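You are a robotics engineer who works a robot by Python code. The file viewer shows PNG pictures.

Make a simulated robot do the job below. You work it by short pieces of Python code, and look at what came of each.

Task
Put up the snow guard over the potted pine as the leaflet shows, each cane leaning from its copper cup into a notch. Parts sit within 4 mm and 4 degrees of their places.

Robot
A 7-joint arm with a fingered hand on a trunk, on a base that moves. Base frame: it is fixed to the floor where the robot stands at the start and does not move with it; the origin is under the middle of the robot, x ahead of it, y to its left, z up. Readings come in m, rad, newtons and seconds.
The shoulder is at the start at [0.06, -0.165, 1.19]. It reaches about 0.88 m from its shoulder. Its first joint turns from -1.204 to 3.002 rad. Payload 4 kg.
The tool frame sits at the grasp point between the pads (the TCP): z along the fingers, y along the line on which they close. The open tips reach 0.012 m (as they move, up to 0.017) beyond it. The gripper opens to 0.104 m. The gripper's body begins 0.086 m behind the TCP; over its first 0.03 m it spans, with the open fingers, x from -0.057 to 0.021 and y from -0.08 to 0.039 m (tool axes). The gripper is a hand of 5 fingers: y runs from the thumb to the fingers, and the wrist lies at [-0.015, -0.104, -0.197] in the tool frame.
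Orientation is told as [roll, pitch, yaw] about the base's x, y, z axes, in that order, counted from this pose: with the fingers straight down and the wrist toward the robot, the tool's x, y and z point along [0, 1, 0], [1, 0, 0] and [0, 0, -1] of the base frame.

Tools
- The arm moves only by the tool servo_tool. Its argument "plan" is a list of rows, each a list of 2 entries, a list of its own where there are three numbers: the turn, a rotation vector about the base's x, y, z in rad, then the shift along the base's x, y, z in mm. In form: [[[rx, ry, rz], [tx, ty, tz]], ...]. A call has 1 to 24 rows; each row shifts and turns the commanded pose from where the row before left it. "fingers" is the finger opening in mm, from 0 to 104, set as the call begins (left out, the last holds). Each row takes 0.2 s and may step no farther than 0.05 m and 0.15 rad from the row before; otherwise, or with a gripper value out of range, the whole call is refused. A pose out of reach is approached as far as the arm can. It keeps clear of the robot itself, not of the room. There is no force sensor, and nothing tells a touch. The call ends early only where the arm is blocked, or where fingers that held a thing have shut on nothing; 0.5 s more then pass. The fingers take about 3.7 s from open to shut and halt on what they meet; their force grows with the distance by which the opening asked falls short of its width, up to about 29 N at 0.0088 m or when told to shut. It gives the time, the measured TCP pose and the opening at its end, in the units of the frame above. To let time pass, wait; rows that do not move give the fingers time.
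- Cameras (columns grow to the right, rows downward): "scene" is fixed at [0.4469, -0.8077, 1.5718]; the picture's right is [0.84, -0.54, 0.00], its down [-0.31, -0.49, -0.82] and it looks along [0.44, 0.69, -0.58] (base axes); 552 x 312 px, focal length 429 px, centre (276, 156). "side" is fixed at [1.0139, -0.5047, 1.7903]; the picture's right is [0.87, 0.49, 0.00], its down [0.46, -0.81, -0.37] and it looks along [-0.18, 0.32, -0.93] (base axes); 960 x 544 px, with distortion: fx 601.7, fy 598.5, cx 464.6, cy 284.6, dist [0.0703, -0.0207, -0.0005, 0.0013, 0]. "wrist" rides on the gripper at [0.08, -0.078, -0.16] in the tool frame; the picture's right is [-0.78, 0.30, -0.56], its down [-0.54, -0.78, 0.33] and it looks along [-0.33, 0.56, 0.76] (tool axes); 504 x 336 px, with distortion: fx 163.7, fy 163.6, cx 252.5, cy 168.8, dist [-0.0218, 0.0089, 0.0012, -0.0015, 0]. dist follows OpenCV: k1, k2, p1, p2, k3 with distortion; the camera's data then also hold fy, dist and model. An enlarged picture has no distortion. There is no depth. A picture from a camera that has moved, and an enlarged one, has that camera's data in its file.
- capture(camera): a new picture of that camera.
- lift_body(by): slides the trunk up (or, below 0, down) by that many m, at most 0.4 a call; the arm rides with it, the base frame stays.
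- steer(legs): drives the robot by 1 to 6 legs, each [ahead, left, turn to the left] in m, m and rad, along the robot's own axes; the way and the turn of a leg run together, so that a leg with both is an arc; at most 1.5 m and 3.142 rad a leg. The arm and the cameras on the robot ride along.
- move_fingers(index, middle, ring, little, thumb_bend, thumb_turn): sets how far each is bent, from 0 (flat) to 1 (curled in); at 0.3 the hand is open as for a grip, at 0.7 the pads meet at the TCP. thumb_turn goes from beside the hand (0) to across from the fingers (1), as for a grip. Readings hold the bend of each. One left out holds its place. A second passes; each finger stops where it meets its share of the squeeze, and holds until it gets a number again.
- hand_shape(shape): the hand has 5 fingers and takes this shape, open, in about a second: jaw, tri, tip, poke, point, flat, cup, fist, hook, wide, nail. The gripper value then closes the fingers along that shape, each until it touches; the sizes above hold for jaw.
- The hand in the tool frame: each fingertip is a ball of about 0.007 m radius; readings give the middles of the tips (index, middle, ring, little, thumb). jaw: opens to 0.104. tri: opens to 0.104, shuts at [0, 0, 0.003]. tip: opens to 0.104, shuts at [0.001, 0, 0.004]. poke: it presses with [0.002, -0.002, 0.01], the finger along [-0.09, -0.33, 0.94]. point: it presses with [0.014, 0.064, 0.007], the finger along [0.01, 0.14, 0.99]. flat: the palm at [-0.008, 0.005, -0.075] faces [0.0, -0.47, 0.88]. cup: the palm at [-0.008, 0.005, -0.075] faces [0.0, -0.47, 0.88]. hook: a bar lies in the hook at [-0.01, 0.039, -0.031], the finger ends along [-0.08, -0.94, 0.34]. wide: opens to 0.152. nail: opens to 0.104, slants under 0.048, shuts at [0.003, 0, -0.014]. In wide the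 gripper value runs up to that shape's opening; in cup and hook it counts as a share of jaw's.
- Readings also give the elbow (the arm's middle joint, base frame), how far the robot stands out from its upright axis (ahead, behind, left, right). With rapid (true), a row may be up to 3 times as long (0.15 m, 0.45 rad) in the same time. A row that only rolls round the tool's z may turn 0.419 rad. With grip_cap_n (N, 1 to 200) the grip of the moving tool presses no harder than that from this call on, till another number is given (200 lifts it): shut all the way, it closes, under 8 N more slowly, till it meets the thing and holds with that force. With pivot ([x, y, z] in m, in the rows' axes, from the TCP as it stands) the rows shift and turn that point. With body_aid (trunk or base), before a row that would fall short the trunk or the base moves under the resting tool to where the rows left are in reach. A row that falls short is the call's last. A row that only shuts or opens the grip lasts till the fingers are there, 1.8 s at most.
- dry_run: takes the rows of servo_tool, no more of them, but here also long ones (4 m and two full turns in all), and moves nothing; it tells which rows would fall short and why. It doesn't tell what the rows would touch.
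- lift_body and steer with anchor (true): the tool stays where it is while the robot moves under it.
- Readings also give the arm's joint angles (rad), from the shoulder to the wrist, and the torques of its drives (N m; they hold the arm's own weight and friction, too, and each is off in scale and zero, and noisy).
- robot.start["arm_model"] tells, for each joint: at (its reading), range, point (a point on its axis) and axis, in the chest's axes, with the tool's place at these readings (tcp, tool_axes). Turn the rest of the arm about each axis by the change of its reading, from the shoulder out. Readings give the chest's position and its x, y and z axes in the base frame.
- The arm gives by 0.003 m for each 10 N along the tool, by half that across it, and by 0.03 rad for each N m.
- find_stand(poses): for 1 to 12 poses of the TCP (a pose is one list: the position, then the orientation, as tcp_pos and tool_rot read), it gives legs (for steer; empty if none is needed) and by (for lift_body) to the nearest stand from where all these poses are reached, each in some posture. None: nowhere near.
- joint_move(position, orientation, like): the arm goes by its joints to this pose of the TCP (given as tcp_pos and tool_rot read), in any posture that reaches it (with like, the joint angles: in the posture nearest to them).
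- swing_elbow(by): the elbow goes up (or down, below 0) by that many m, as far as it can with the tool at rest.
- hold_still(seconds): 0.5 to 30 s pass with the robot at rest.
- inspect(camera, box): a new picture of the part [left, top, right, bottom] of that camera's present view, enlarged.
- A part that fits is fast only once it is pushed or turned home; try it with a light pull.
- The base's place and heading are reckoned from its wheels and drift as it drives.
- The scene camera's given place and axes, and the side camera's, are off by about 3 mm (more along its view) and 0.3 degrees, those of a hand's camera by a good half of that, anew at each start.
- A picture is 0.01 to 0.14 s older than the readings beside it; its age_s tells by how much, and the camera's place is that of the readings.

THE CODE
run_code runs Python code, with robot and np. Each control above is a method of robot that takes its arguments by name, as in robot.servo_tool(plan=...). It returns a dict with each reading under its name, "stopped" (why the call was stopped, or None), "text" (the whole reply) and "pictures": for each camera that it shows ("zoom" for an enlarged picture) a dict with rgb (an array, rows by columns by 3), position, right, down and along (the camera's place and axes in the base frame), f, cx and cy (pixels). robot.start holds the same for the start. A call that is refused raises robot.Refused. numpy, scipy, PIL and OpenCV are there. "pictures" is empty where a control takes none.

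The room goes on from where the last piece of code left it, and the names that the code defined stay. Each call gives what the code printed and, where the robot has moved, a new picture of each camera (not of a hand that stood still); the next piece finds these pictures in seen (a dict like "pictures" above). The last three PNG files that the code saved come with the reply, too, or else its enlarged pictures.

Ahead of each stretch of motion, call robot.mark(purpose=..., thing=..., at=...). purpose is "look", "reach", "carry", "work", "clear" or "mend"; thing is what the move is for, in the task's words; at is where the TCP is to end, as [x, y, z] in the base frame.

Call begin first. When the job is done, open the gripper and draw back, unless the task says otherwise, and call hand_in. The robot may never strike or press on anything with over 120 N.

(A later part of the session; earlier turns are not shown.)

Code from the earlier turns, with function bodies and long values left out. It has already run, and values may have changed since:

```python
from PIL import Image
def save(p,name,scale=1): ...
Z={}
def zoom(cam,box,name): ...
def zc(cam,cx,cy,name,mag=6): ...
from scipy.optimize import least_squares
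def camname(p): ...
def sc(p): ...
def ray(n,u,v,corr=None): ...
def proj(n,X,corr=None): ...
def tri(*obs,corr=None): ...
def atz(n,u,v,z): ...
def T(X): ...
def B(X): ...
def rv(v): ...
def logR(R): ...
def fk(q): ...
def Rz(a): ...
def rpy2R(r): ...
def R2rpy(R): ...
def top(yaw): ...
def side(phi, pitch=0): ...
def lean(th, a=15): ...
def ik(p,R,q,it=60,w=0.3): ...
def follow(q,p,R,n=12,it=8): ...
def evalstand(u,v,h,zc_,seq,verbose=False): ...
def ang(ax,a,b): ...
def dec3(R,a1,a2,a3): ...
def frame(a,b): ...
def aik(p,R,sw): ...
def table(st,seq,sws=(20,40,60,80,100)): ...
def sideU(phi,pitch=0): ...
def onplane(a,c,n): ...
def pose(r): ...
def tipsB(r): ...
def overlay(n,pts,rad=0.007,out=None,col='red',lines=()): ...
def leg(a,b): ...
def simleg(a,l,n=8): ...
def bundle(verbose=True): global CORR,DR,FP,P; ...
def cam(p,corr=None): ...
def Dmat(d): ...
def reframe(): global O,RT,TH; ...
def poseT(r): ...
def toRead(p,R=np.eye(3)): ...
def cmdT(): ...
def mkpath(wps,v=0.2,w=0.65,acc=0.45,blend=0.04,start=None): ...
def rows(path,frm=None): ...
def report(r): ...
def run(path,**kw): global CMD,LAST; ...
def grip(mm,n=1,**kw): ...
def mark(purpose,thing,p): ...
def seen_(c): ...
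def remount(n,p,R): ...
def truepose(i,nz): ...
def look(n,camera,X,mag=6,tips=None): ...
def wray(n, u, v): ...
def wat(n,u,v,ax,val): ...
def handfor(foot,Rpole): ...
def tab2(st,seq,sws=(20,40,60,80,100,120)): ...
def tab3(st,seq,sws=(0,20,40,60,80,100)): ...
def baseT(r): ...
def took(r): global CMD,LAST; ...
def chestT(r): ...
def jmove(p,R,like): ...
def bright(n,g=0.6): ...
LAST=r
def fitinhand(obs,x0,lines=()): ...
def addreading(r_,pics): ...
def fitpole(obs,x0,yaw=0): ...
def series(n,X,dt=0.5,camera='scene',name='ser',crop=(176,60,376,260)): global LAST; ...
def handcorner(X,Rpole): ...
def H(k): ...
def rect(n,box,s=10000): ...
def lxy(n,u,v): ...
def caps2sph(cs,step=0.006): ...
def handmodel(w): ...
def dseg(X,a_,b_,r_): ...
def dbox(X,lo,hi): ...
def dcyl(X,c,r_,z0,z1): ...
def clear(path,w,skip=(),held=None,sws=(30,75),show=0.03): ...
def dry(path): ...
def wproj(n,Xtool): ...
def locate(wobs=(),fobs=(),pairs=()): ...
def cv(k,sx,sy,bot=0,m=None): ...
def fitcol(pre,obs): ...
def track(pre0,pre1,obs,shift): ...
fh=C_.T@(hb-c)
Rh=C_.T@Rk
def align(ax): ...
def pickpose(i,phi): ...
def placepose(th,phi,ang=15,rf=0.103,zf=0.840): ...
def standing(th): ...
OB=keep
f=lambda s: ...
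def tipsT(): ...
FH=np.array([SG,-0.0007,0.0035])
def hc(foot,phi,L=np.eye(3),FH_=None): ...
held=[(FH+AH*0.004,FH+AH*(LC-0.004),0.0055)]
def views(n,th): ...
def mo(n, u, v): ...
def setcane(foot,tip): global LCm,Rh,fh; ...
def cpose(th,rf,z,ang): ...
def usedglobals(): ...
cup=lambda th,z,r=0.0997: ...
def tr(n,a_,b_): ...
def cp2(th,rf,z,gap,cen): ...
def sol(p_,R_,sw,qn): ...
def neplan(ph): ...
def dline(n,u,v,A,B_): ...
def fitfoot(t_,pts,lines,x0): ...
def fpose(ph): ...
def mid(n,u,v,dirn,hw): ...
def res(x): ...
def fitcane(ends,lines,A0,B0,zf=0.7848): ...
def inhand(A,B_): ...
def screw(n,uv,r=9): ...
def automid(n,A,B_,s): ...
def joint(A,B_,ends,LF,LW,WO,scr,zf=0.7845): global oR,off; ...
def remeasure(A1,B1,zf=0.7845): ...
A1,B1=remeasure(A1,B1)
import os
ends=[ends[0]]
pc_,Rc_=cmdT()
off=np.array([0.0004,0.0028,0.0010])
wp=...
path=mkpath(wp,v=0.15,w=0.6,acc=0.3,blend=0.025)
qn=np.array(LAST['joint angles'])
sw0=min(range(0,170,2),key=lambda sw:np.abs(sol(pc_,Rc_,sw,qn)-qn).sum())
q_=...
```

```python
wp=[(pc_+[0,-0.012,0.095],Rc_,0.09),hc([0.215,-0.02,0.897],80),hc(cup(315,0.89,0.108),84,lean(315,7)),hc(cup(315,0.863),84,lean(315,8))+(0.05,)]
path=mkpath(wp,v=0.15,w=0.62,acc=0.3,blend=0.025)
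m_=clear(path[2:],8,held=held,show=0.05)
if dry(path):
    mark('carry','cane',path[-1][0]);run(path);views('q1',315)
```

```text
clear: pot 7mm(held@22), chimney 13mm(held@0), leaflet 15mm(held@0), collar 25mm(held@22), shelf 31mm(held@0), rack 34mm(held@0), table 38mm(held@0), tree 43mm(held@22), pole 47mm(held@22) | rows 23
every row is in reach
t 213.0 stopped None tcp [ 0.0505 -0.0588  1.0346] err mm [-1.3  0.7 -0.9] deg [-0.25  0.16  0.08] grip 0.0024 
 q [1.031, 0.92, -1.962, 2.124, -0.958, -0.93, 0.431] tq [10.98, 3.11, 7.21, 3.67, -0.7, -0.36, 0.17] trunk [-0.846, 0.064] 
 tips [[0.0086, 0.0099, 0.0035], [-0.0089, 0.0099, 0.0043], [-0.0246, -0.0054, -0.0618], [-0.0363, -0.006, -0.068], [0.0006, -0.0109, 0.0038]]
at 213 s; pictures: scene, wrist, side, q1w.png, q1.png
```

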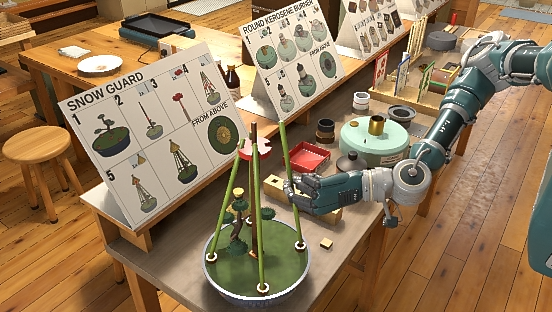

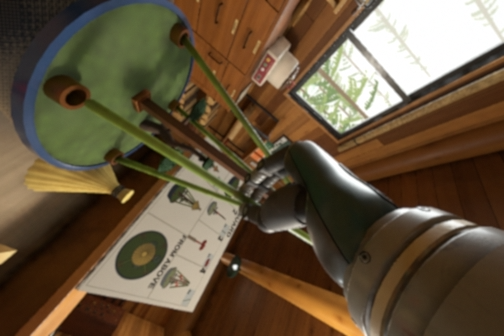

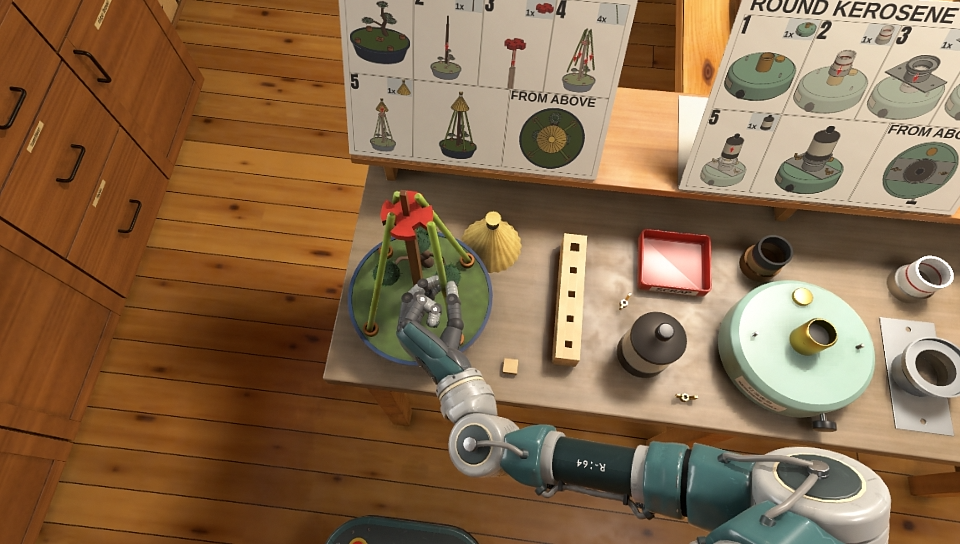

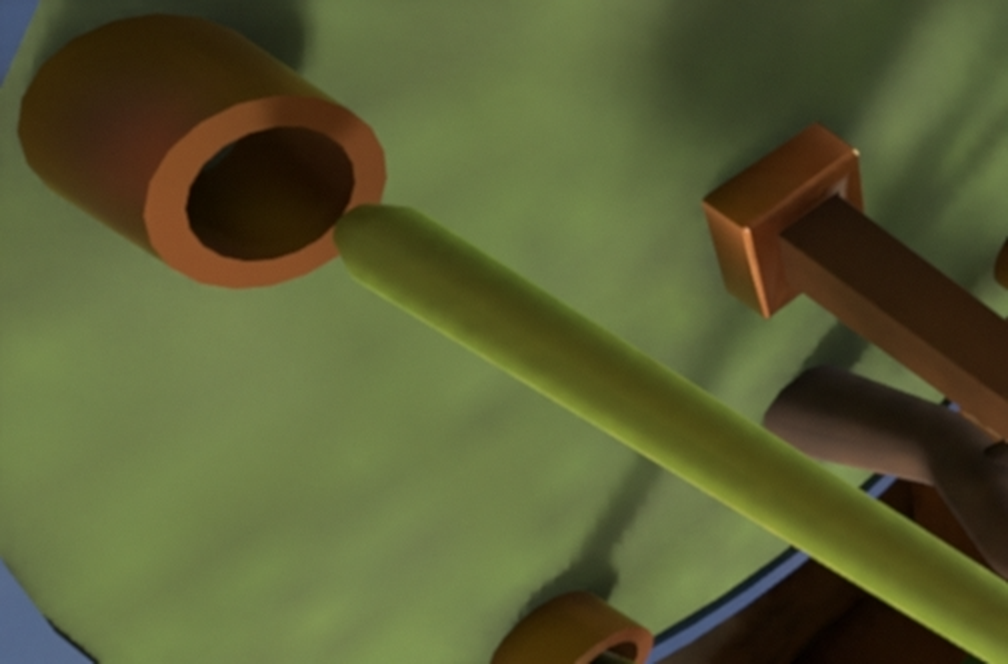

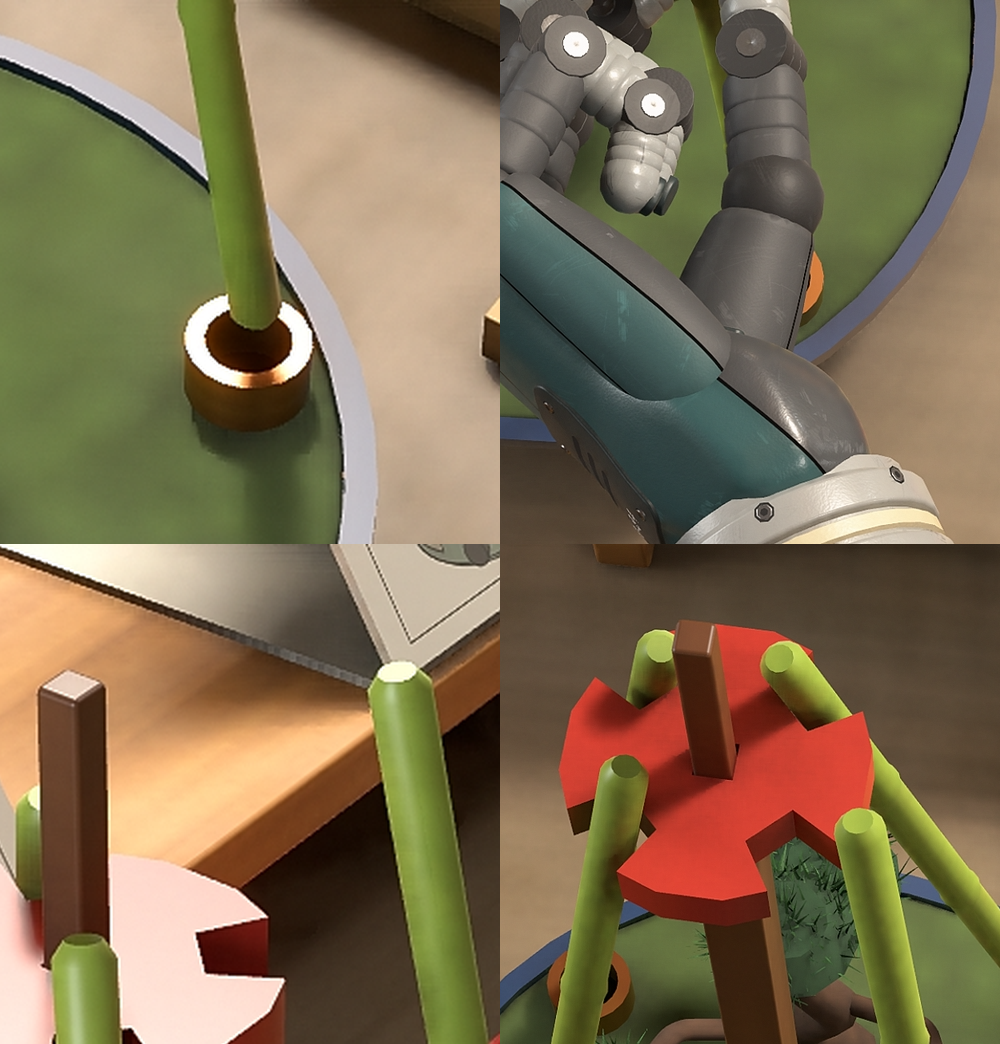

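```python
t_=tr('q1',(396,671),(857,824));tip_=tr('q1',(70.5,684),(694,637))
f_=fitfoot(t_,[mo('q1',255,317)],[mo('q1',893,1000)],cup(315,0.863))
o2,oR2=locate([(cup(315,0.8527),('q1w',267,191)),(np.array([0.0128,-0.0128,0.8485]),('q1w',748,231)),(np.array([0.0128,0.0128,0.8485]),('q1w',767,317)),(np.array([-0.0128,-0.0128,0.8485]),('q1w',857,152))])
pc_,Rc_=cmdT();wo_,wd_=wray('q1w',363,241);wo_=pc_+o2+oR2@Rc_@wo_;wd_=oR2@Rc_@wd_;print('on wrist ray',wo_+wd_*((f_-wo_)@wd_))
setcane(f_,t_)
cen=tip_*0.86
wp=[cp2(315,0.0997,0.8565,0.024,cen),cp2(315,0.1012,0.8455,0.013,cen),cp2(315,0.1024,0.8412,0.002,cen*0.8),cp2(315,0.1026,0.8408,0.0,cen*0.1)]
path=mkpath(wp,v=0.018,w=0.07,blend=0.002)
clear(path,8);p_,R_=wp[-1];clear([(p_+off-R_[:,2]*s_,R_) for s_ in (0,.01,.02,.03,.04,.05)],30);ok=dry(path)
```

```text
[ 0.0404 -0.0347  1.1779] 0.41
[ 0.0038 -0.0008  1.1818] -0.12
[ 0.0687 -0.0727  0.8615] [-0.3 -0.   0.4  1.3]
true-cmd mm [ 0.3  2.6 -0. ] deg [-0.22 -0.27  0.07] res [ 0.6  0.6 -2.2 -1.7 -0.3  1.8  1.6 -0.9]
on wrist ray [ 0.0695 -0.0717  0.8625]
foot [ 0.0687 -0.0727  0.8615] top [ 0.0404 -0.0347  1.1779] len 0.3199 lean 8.5 bearing -53.3 grip pt [ 0.0015 -0.0003  0.005 ]
clear:  | rows 10
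clear: pole 25mm(finger@0) | rows 6
every row is in reach
at 213 s; pictures: scene, wrist, side
```

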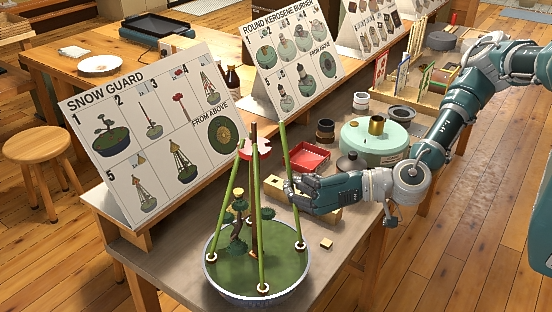

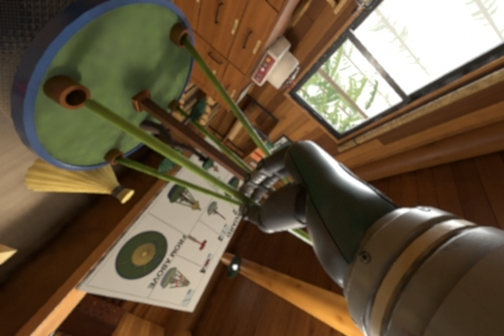

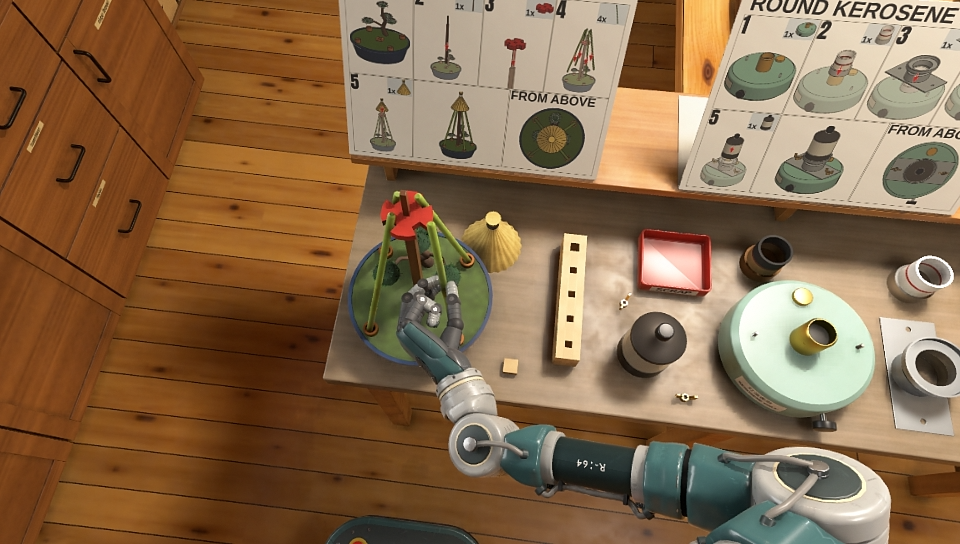

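```python
mark('carry','cane',wp[-1][0]);run(path);views('q2',315)
```

```text
t 215.5 stopped None tcp [ 0.0396 -0.0482  1.0099] err mm [ 0.3 -0.1 -1.3] deg [ 0.23  0.21 -0.07] grip 0.0023 
 q [1.052, 0.846, -1.965, 2.073, -0.792, -0.915, 0.302] tq [11.46, 2.84, 6.63, 3.38, -0.65, -0.39, 0.15] trunk [-0.846, 0.064] 
 tips [[0.0086, 0.0099, 0.0035], [-0.0089, 0.0099, 0.0043], [-0.0246, -0.0054, -0.0618], [-0.0363, -0.006, -0.068], [0.0006, -0.0109, 0.0038]]
at 215 s; pictures: scene, wrist, side, q2w.png, q2.png
```

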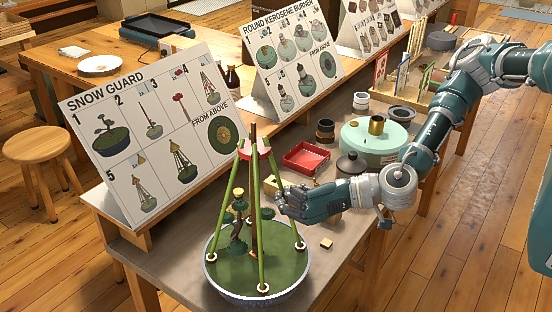

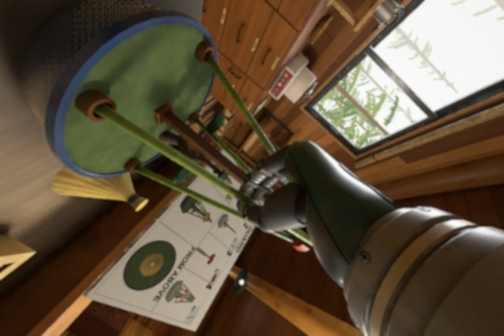

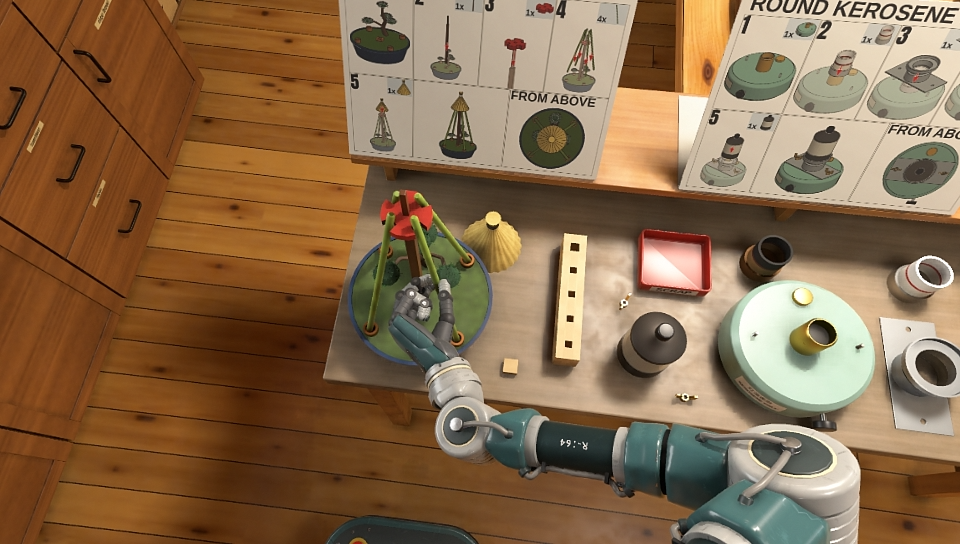

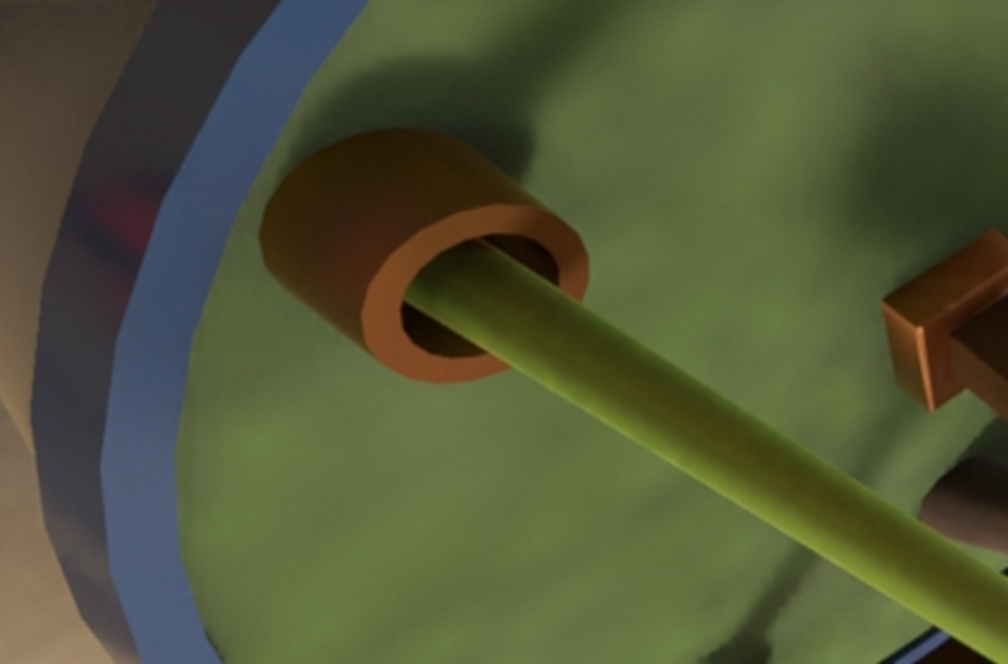

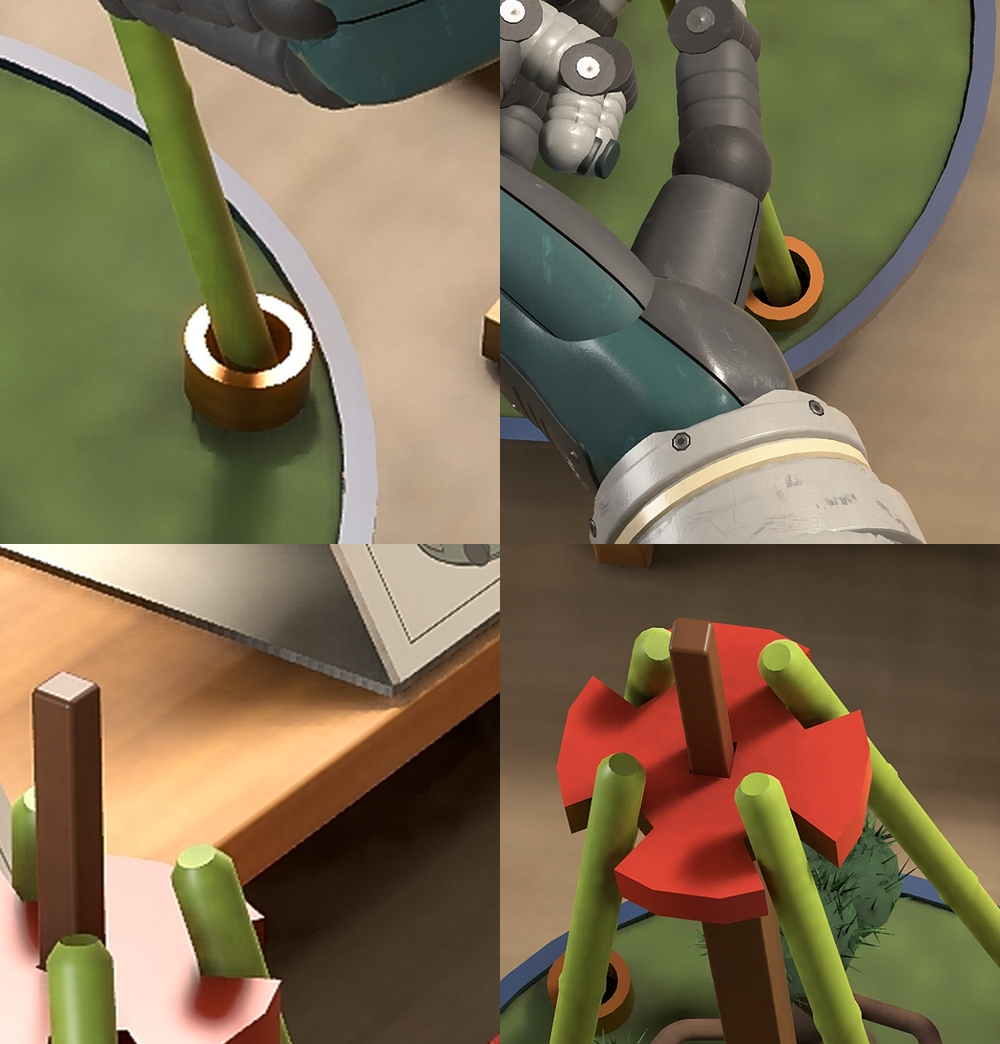

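```python
tip_=tr('q2',(65,686),(691,634.5));t_=tr('q2',(197,856),(756,785));tr('q2',(79,941),(623,765))
pc_,Rc_=cmdT();print('wanted top',pc_+Rc_@(fh+Rh[:,2]*0.32))
```

```text
[ 0.0031 -0.0002  1.1816] -0.18
[ 0.0156 -0.0149  1.1505] -0.08
[-0.0118 -0.0131  1.1491] -0.24
wanted top [ 0.0144 -0.0141  1.15  ]
at 215 s; pictures: none, as the robot has not moved
```

```python
pf=cp2(315,0.1028,0.8408,0.0,np.array([-0.0034,-0.0003]))
mark('work','cane',pf[0]);run(mkpath([pf],v=0.006,w=0.025));views('q3',315);os.remove('q3w.png')
```

```text
t 216.3 stopped None tcp [ 0.0365 -0.0472  1.0099] err mm [-0.7  1.2 -0.8] deg [ 0.06  0.02 -0.15] grip 0.0023 
 q [1.08, 0.834, -1.993, 2.075, -0.773, -0.929, 0.297] tq [10.85, 2.47, 6.88, 3.2, -0.52, -0.35, 0.16] trunk [-0.846, 0.064] 
 tips [[0.0086, 0.0099, 0.0035], [-0.0089, 0.0099, 0.0043], [-0.0246, -0.0054, -0.0618], [-0.0363, -0.006, -0.068], [0.0006, -0.0109, 0.0038]]
at 216 s; pictures: scene, wrist, side, q3.png
```

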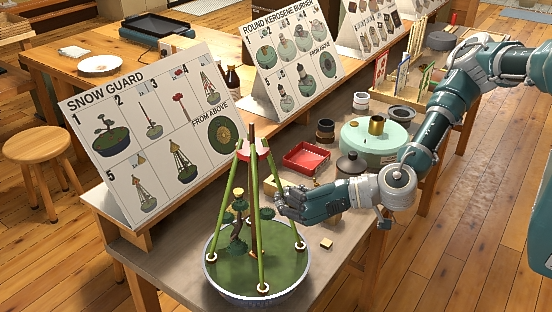

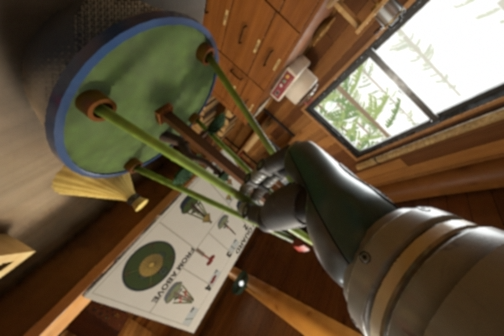

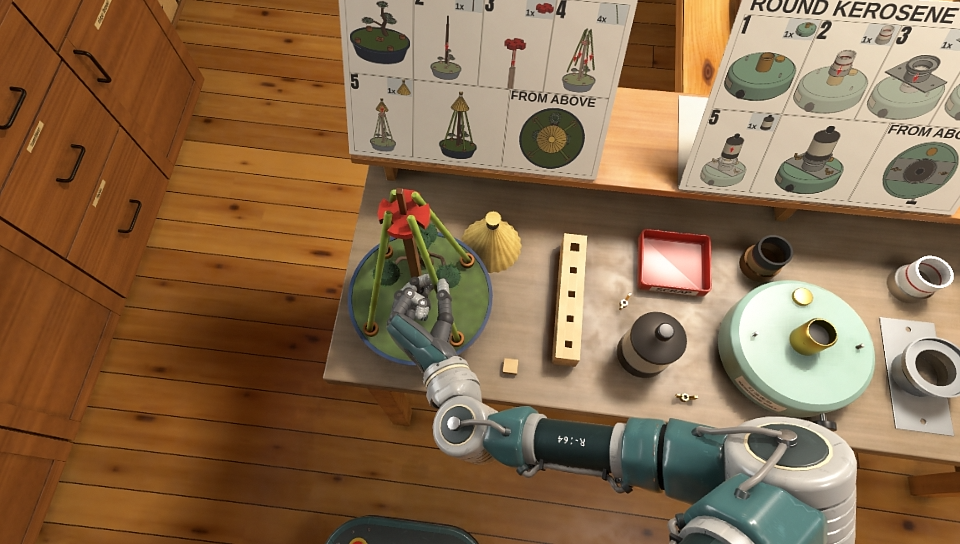

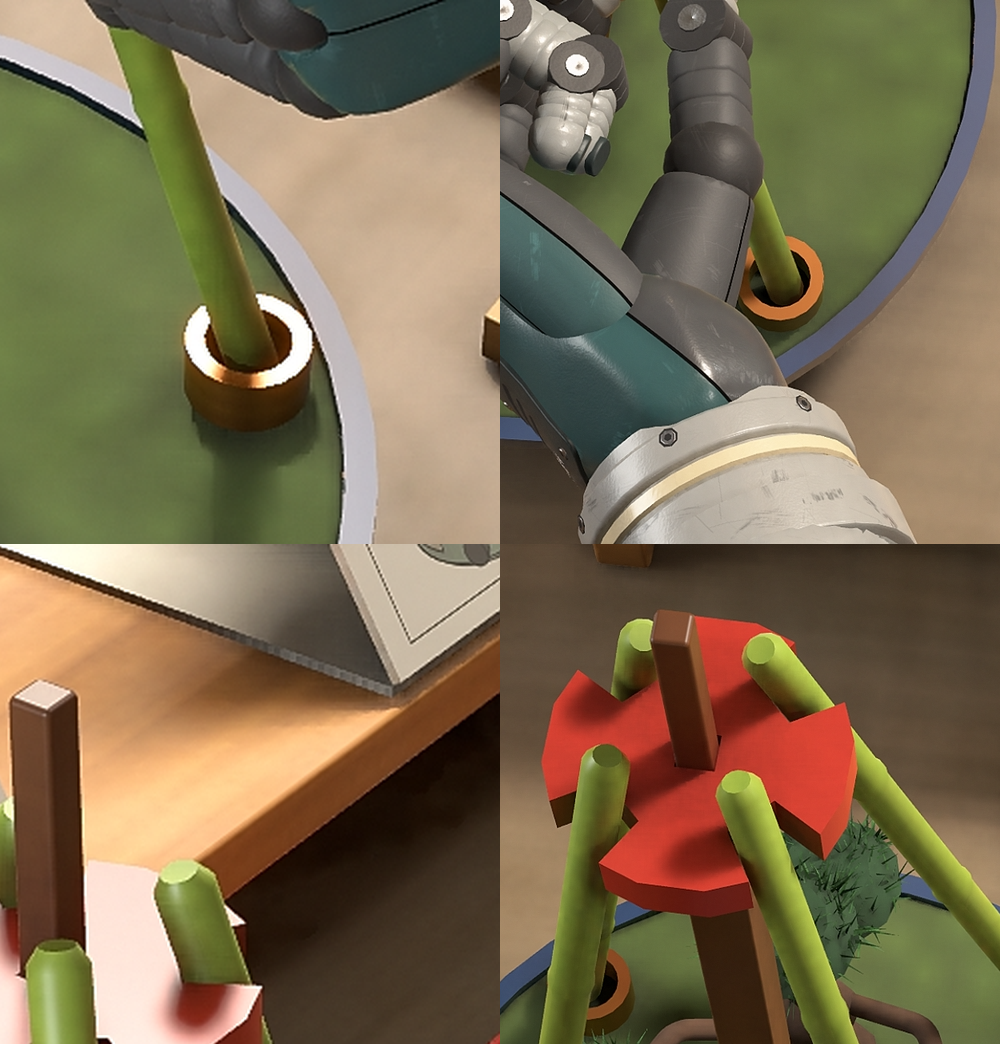

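```python
tip_=tr('q3',(42,693),(673,626))
OB['s315']=standing(315)
mark('clear','cane',cmdT()[0]);grip(24,1)
look('t1','scene',[0,0,1.15],6);look('t2','side',[0,0,1.15],6)
```

```text
[-0.0007  0.0012  1.1818] -0.14
t 218.0 stopped None tcp [ 0.0362 -0.0472  1.0101] err mm [-1.   1.2 -0.6] deg [ 0.06  0.02 -0.15] grip 0.0248 
 q [1.08, 0.834, -1.991, 2.077, -0.771, -0.93, 0.295] tq [11.92, 2.73, 7.05, 3.64, -0.74, -0.32, 0.13] trunk [-0.846, 0.064] 
 tips [[0.009, 0.0191, 0.0051], [-0.0086, 0.0188, 0.0036], [-0.0244, -0.0071, -0.0557], [-0.0376, -0.0059, -0.0641], [0.0002, -0.0207, 0.0025]]
at 218 s; pictures: scene, wrist, side, t1.png, t2.png
```

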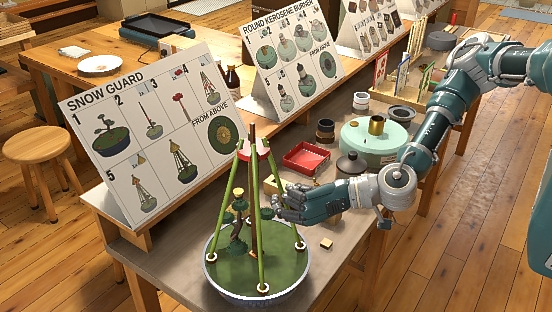

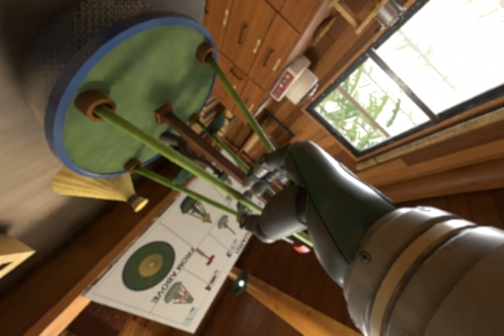

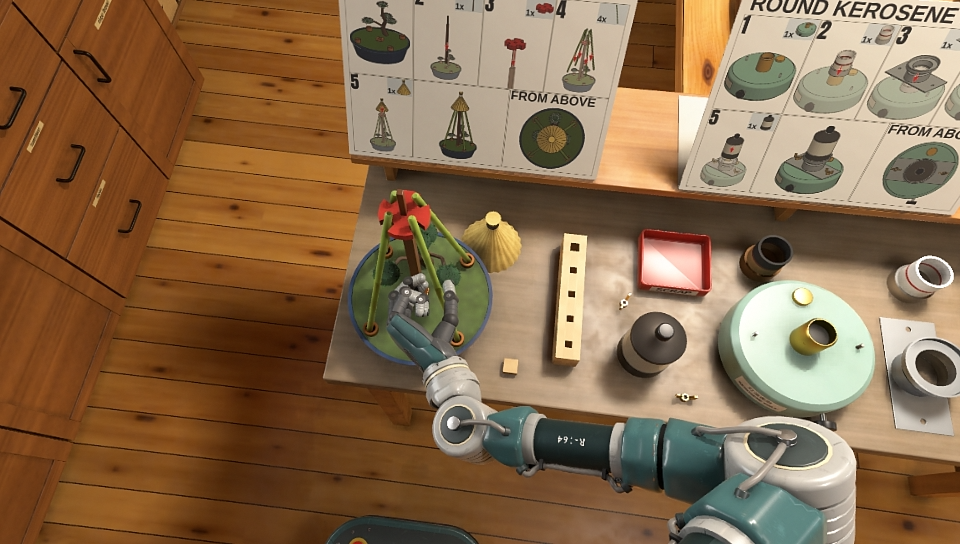

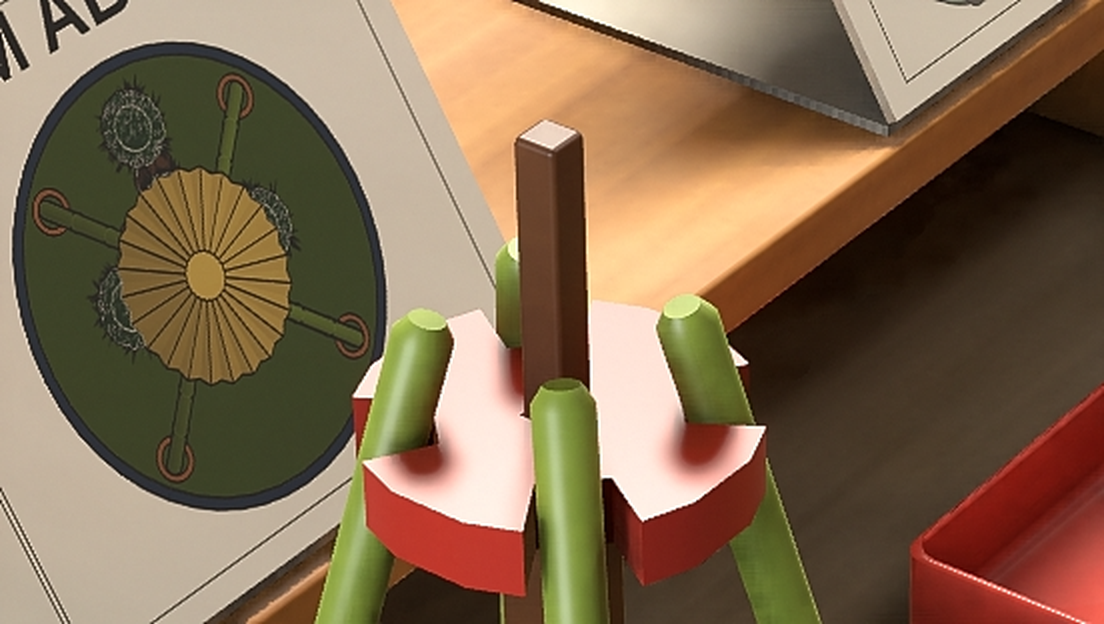

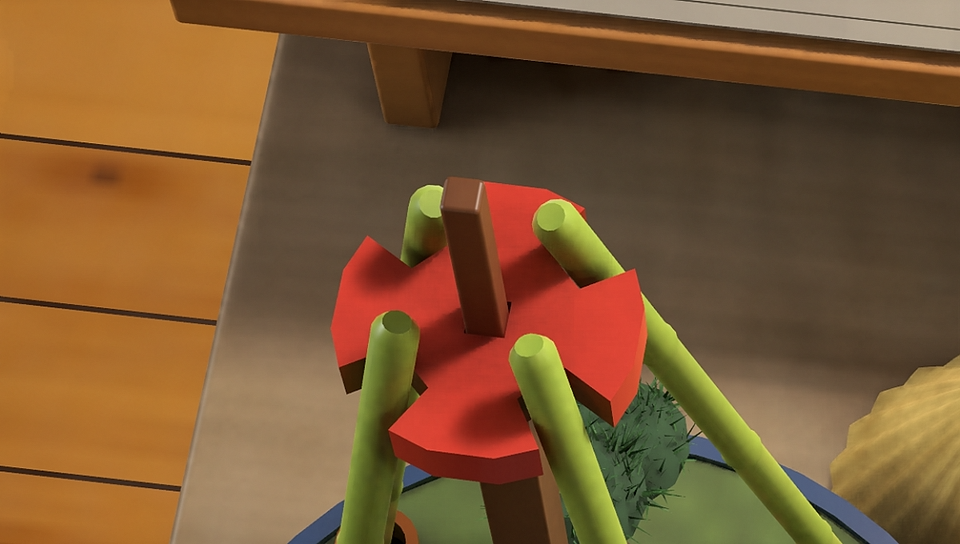

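```python
def trr(a_,b_):
    X_,e_=tri(a_,b_);print(T(X_),round(float(e_),2));return T(X_)
tip_=trr(('t1',548,134),('t2',462,194))
trr(('t1',426,320),('t2',432,202));trr(('t1',562,385),('t2',396,321));trr(('t1',681,306),('t2',528.5,346))
def colfit(obs):
    def res(x):
        o_=[]
        for n,b_,u,v in obs: o_.extend(proj(n,B(x[:3]+rv([x[5],x[6],0])@Rz(b_+x[3]+x[7]*np.sign((b_%90)-45))@[x[4],0,0]))-[u,v])
        return o_
    s=least_squares(res,[0,0,1.133,0,0.034,0,0,0],x_scale=[.001]*3+[1,.001,.01,.01,1]);print('centre',s.x[:3],'yaw',s.x[3].round(2),'r',s.x[4].round(4),'tilt',np.degrees(s.x[5:7]).round(2),'half',s.x[7].round(2),np.round(s.fun,1))
colfit([('t2',150,367,236),('t2',30,635,269),('t2',330,612,400),('t2',240,389,430),('t2',210,338,368),('t2',60,584,208),('t1',150,362,462),('t1',210,522,532),('t1',240,644,520),('t1',300,765,427),('t1',60,480,310),('t1',120,353,398),('t1',330,748,364)])
colfit([('n4u',150,753-300,883-544),('n4u',60,969-300,854-544),('o1u',150,805-300,702-544),('o1u',210,775-300,832-544),('o1u',240,826-300,895-544),('o1u',300,975-300,914-544),('o1t',150,351,885-544),('o1t',210,511,954-544),('o1t',240,632,945-544),('o1t',300,754,852-544),('o1t',330,737,792-544)][2:])
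capT=np.array([0.1064,0.1363,0.8874])
look('c1','scene',capT-[0,0,0.02],6);look('c2','side',capT-[0,0,0.04],6);look('c3','wrist',capT-[0,0,0.045],4)
```

```text
[-0.0002 -0.0004  1.1818] -0.12
[-0.0122  0.015   1.1496] -0.46
[-0.0148 -0.013   1.1499] -0.48
[ 0.0124 -0.0152  1.1503] 0.05
centre [ 0.0001 -0.0004  1.1319] yaw -0.63 r 0.0322 tilt [-0.01  0.09] half 1.29 [-0.2  0.8  0.2  0.2 -0.6  1.5 -0.   1.   0.9  0.   0.3  0.6  0.5  0.3  0.1 -0.8 -1.5  0.3  0.3 -0.1 -1.5  0.1 -0.6 -0.7 -0.  -0.8]
centre [ 0.0034 -0.0008  1.132 ] yaw -0.92 r 0.0322 tilt [-0.29  0.77] half 1.21 [-0.6 -0.1  0.9  0.9 -0.6  1.   0.9  2.1  0.4  0.4 -0.3 -0.4 -1.8 -1.3 -0.4  0.9 -0.4 -1.1]
at 218 s; pictures: c1.png, c2.png, c3.png
```

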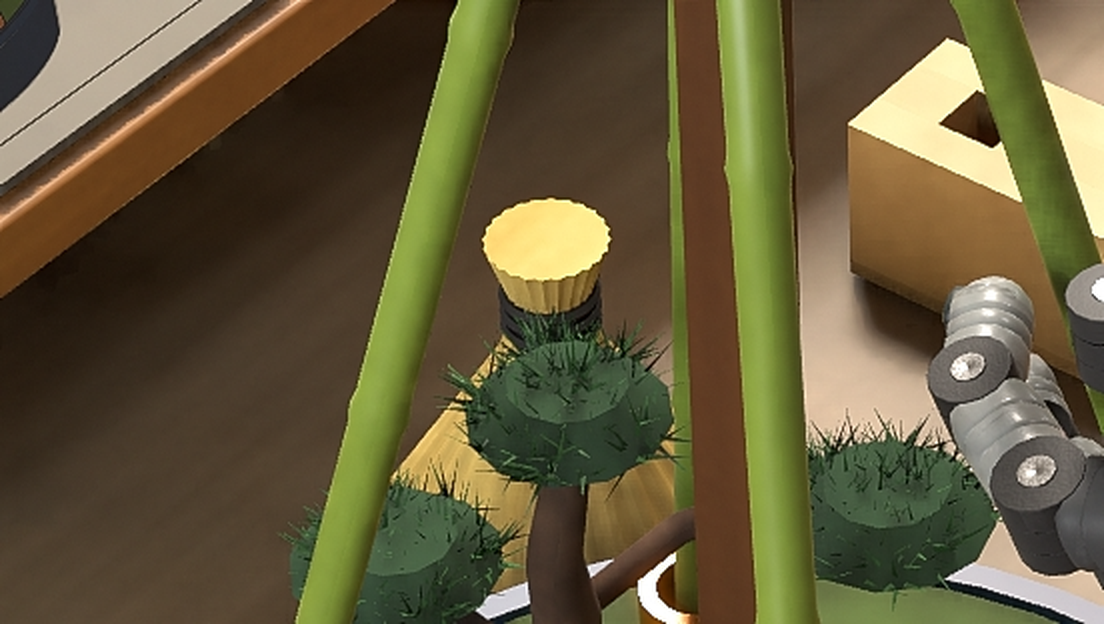

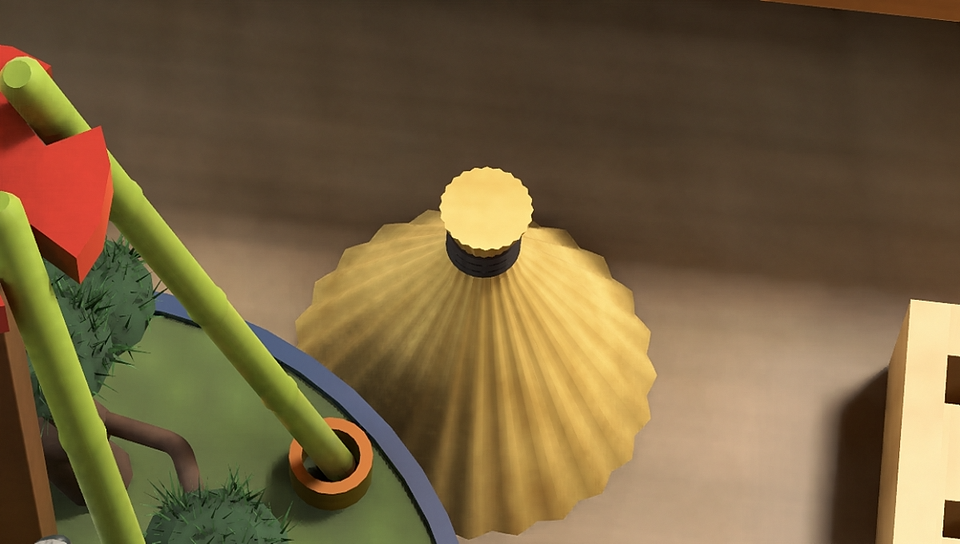

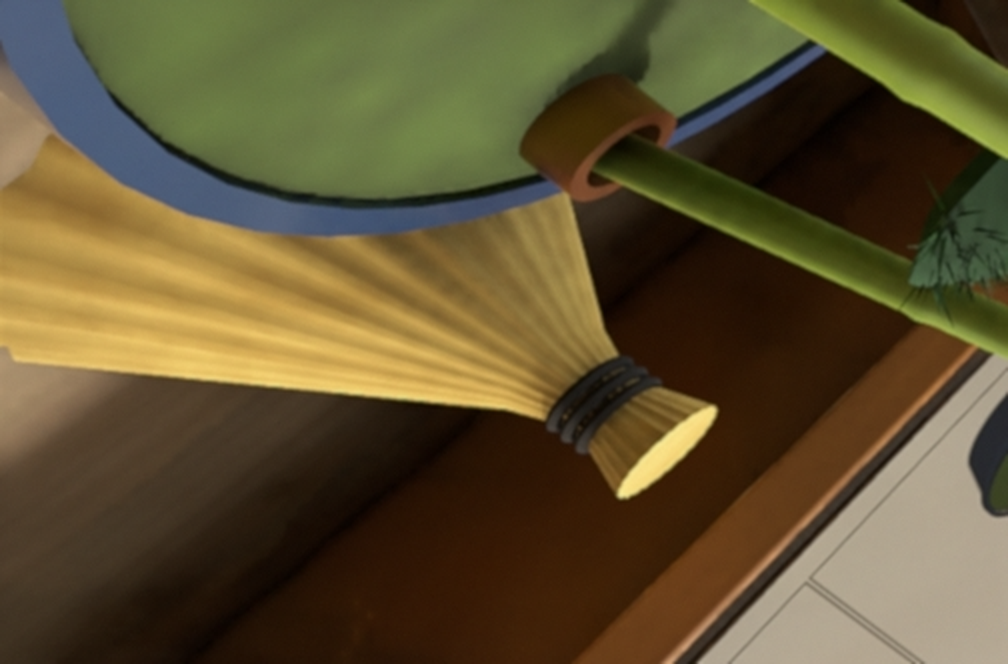

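```python
capT=trr(('c1',546.5,239),('c2',486.5,208.5))
zc('side',459,125,'L6',6)
print(lxy('L6',300,30),lxy('L6',660,520))
o2,oR2=locate([(capT,('c3',668,452)),(cup(45,0.8527),('c3',626,158))])
pc_,Rc_=cmdT()
def prof(u,v):
    o_,d_=wray('c3',u,v);o_=pc_+o2+oR2@Rc_@o_;d_=oR2@Rc_@d_;s=((capT-o_)[:2]@d_[:2])/(d_[:2]@d_[:2]);X=o_+d_*s;return np.round([np.linalg.norm((X-capT)[:2]),X[2]-capT[2]],4)
for uv in [(718,407),(620,499),(661,388),(590,452),(662,381),(579,453),(627,356),(549,429),(617,354),(547,421),(607,335),(510,409),(571,197),(300,386),(14,361)]: print(uv,prof(*uv))
```

```text
[0.1064 0.1366 0.887 ] 0.23
[-0.1914 -0.0569] [-0.0863 -0.1853]
true-cmd mm [ 1.6 -0.1  0.4] deg [ 0.04 -0.07  0.02] res [ 0.3  0.  -0.3  0. ]
(718, 407) [0.0137 0.0003]
(620, 499) [0.0133 0.0004]
(661, 388) [ 0.0096 -0.0122]
(590, 452) [ 0.0094 -0.0121]
(662, 381) [ 0.0109 -0.0133]
(579, 453) [ 0.0109 -0.0136]
(627, 356) [ 0.0107 -0.0231]
(549, 429) [ 0.0107 -0.0222]
(617, 354) [ 0.0097 -0.0251]
(547, 421) [ 0.0096 -0.0239]
(607, 335) [ 0.0116 -0.0299]
(510, 409) [ 0.0121 -0.0314]
(571, 197) [ 0.0304 -0.0599]
(300, 386) [ 0.0319 -0.0635]
(14, 361) [ 0.0565 -0.0995]
at 218 s; pictures: L6.png
```

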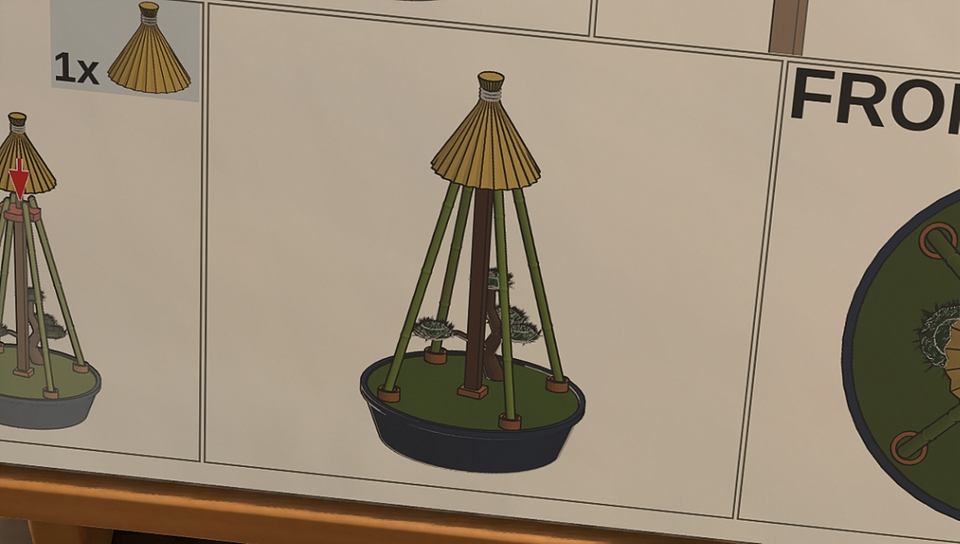

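```python
c0=lxy('L6',472,392);bx=[c0[0]-0.04,c0[1]-0.025,c0[0]+0.04,c0[1]+0.10]
Image.fromarray(rect('L6',bx)).save('L6r.png')
cp_=np.array([lxy('L6',*uv) for uv in [(388.5,391),(435.5,352),(558.5,381),(510.5,420)]]);cm=cp_.mean(0)
s_=np.sqrt(((cp_[:,0]-cm[0])**2).sum()/2)/0.0997;el=np.arcsin(np.sqrt(((cp_[:,1]-cm[1])**2).sum()/2)/0.0997/s_)
tp_=lxy('L6',491,77);print(s_,np.degrees(el),(tp_-cm)/s_,0.8527+(tp_-cm)[1]/s_/np.cos(np.radians(22)))
for yw in (120,130,140,150,160,170,180,200):
    print(yw,end=' ');clear([(capT+[0,0,-0.0135+h_],top(yw)) for h_ in (0,.02,.05,.1)],42,show=0.05)
```

```text
0.25824315293938876 22.318023499372455 [-0.0003  0.3361] 1.2151899731394487
120 clear: cap 8mm(thumb@0), s45 11mm(cam@0), collar 19mm(cam@3), shelf 22mm(curled@0), leaflet 29mm(curled@0), s315 33mm(cam@1), pot 37mm(thumb@0), pole 41mm(cam@0) | rows 4
130 clear: cap 8mm(thumb@0), shelf 17mm(curled@0), leaflet 24mm(curled@0), s45 32mm(cam@0), collar 38mm(cam@3), pot 41mm(thumb@0), s315 46mm(cam@0) | rows 4
140 clear: cap 8mm(thumb@0), shelf 14mm(curled@0), leaflet 20mm(curled@0), pot 40mm(finger@0) | rows 4
150 clear: cap 8mm(thumb@0), shelf 12mm(curled@0), leaflet 18mm(curled@0), pot 35mm(finger@0) | rows 4
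160 clear: cap 8mm(thumb@0), shelf 11mm(curled@0), leaflet 18mm(curled@0), pot 31mm(finger@0) | rows 4
170 clear: cap 8mm(thumb@0), shelf 12mm(curled@0), leaflet 19mm(curled@0), pot 27mm(finger@0), tree 49mm(finger@0) | rows 4
180 clear: cap 8mm(thumb@0), shelf 14mm(curled@0), leaflet 21mm(curled@0), pot 24mm(finger@0), s45 46mm(finger@0), tree 47mm(finger@0) | rows 4
200 clear: cap 8mm(thumb@0), shelf 15mm(curled@0), pot 20mm(finger@0), leaflet 22mm(curled@0), s45 38mm(finger@0), tree 46mm(finger@0) | rows 4
at 218 s; pictures: L6r.png
```

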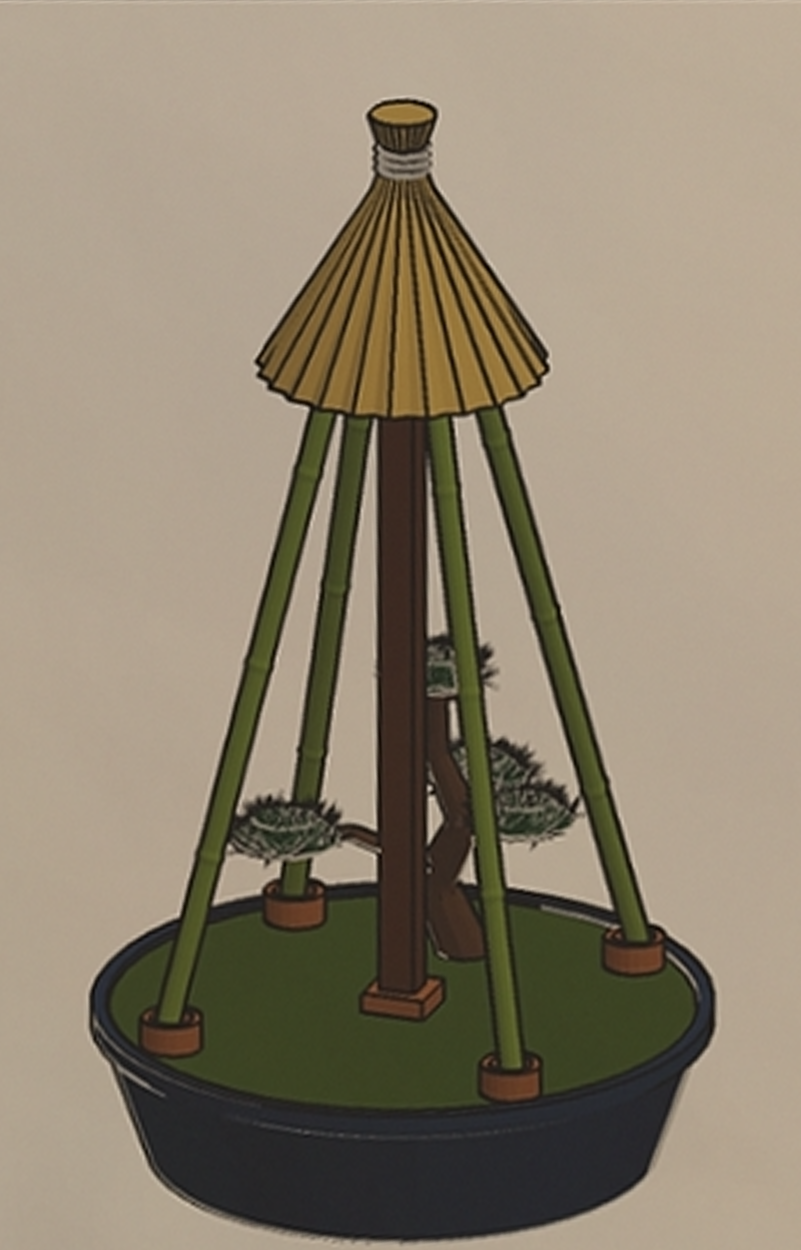

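```python
off=np.array([0.0008,0.0022,0.0005])
pc_,Rc_=cmdT();Rk=top(152);pk=capT+[0,0,-0.0123]
def slerp(Ra,Rb,f): return rv(f*logR(Rb@Ra.T))@Ra
wp=[(pc_-Rc_[:,2]*0.045,Rc_,0.07),([0.125,-0.075,1.02],slerp(Rc_,Rk,0.25)),([0.15,0.05,0.99],slerp(Rc_,Rk,0.75)),(pk-off+[0,0,0.07],Rk),(pk-off+[0,0,0.022],Rk,0.07)]
path=mkpath(wp,v=0.17,w=0.6,blend=0.03)
clear([(p_+off,R_) for p_,R_ in path],np.minimum(42,24+5*np.arange(1,len(path)+1)),show=0.05);ok=dry(path)
Rp=top(170)
dry(path[1::2]+[(pk,Rk),(pk+[0.04,-0.005,0.06],Rk),(np.array([0.15,0.1,1.1]),top(158)),(np.array([0.1,0.06,1.31]),Rp),(np.array([0,0,1.31]),Rp),(np.array([0,0,1.2]),Rp)])
```

```text
clear: s315 10mm(thumb@0), cap 10mm(thumb@20), shelf 18mm(curled@20), leaflet 22mm(curled@20), pole 33mm(finger@0), s225 33mm(finger@0), pot 48mm(finger@20) | rows 21
every row is in reach
every row is in reach
at 218 s; pictures: scene, wrist, side
```

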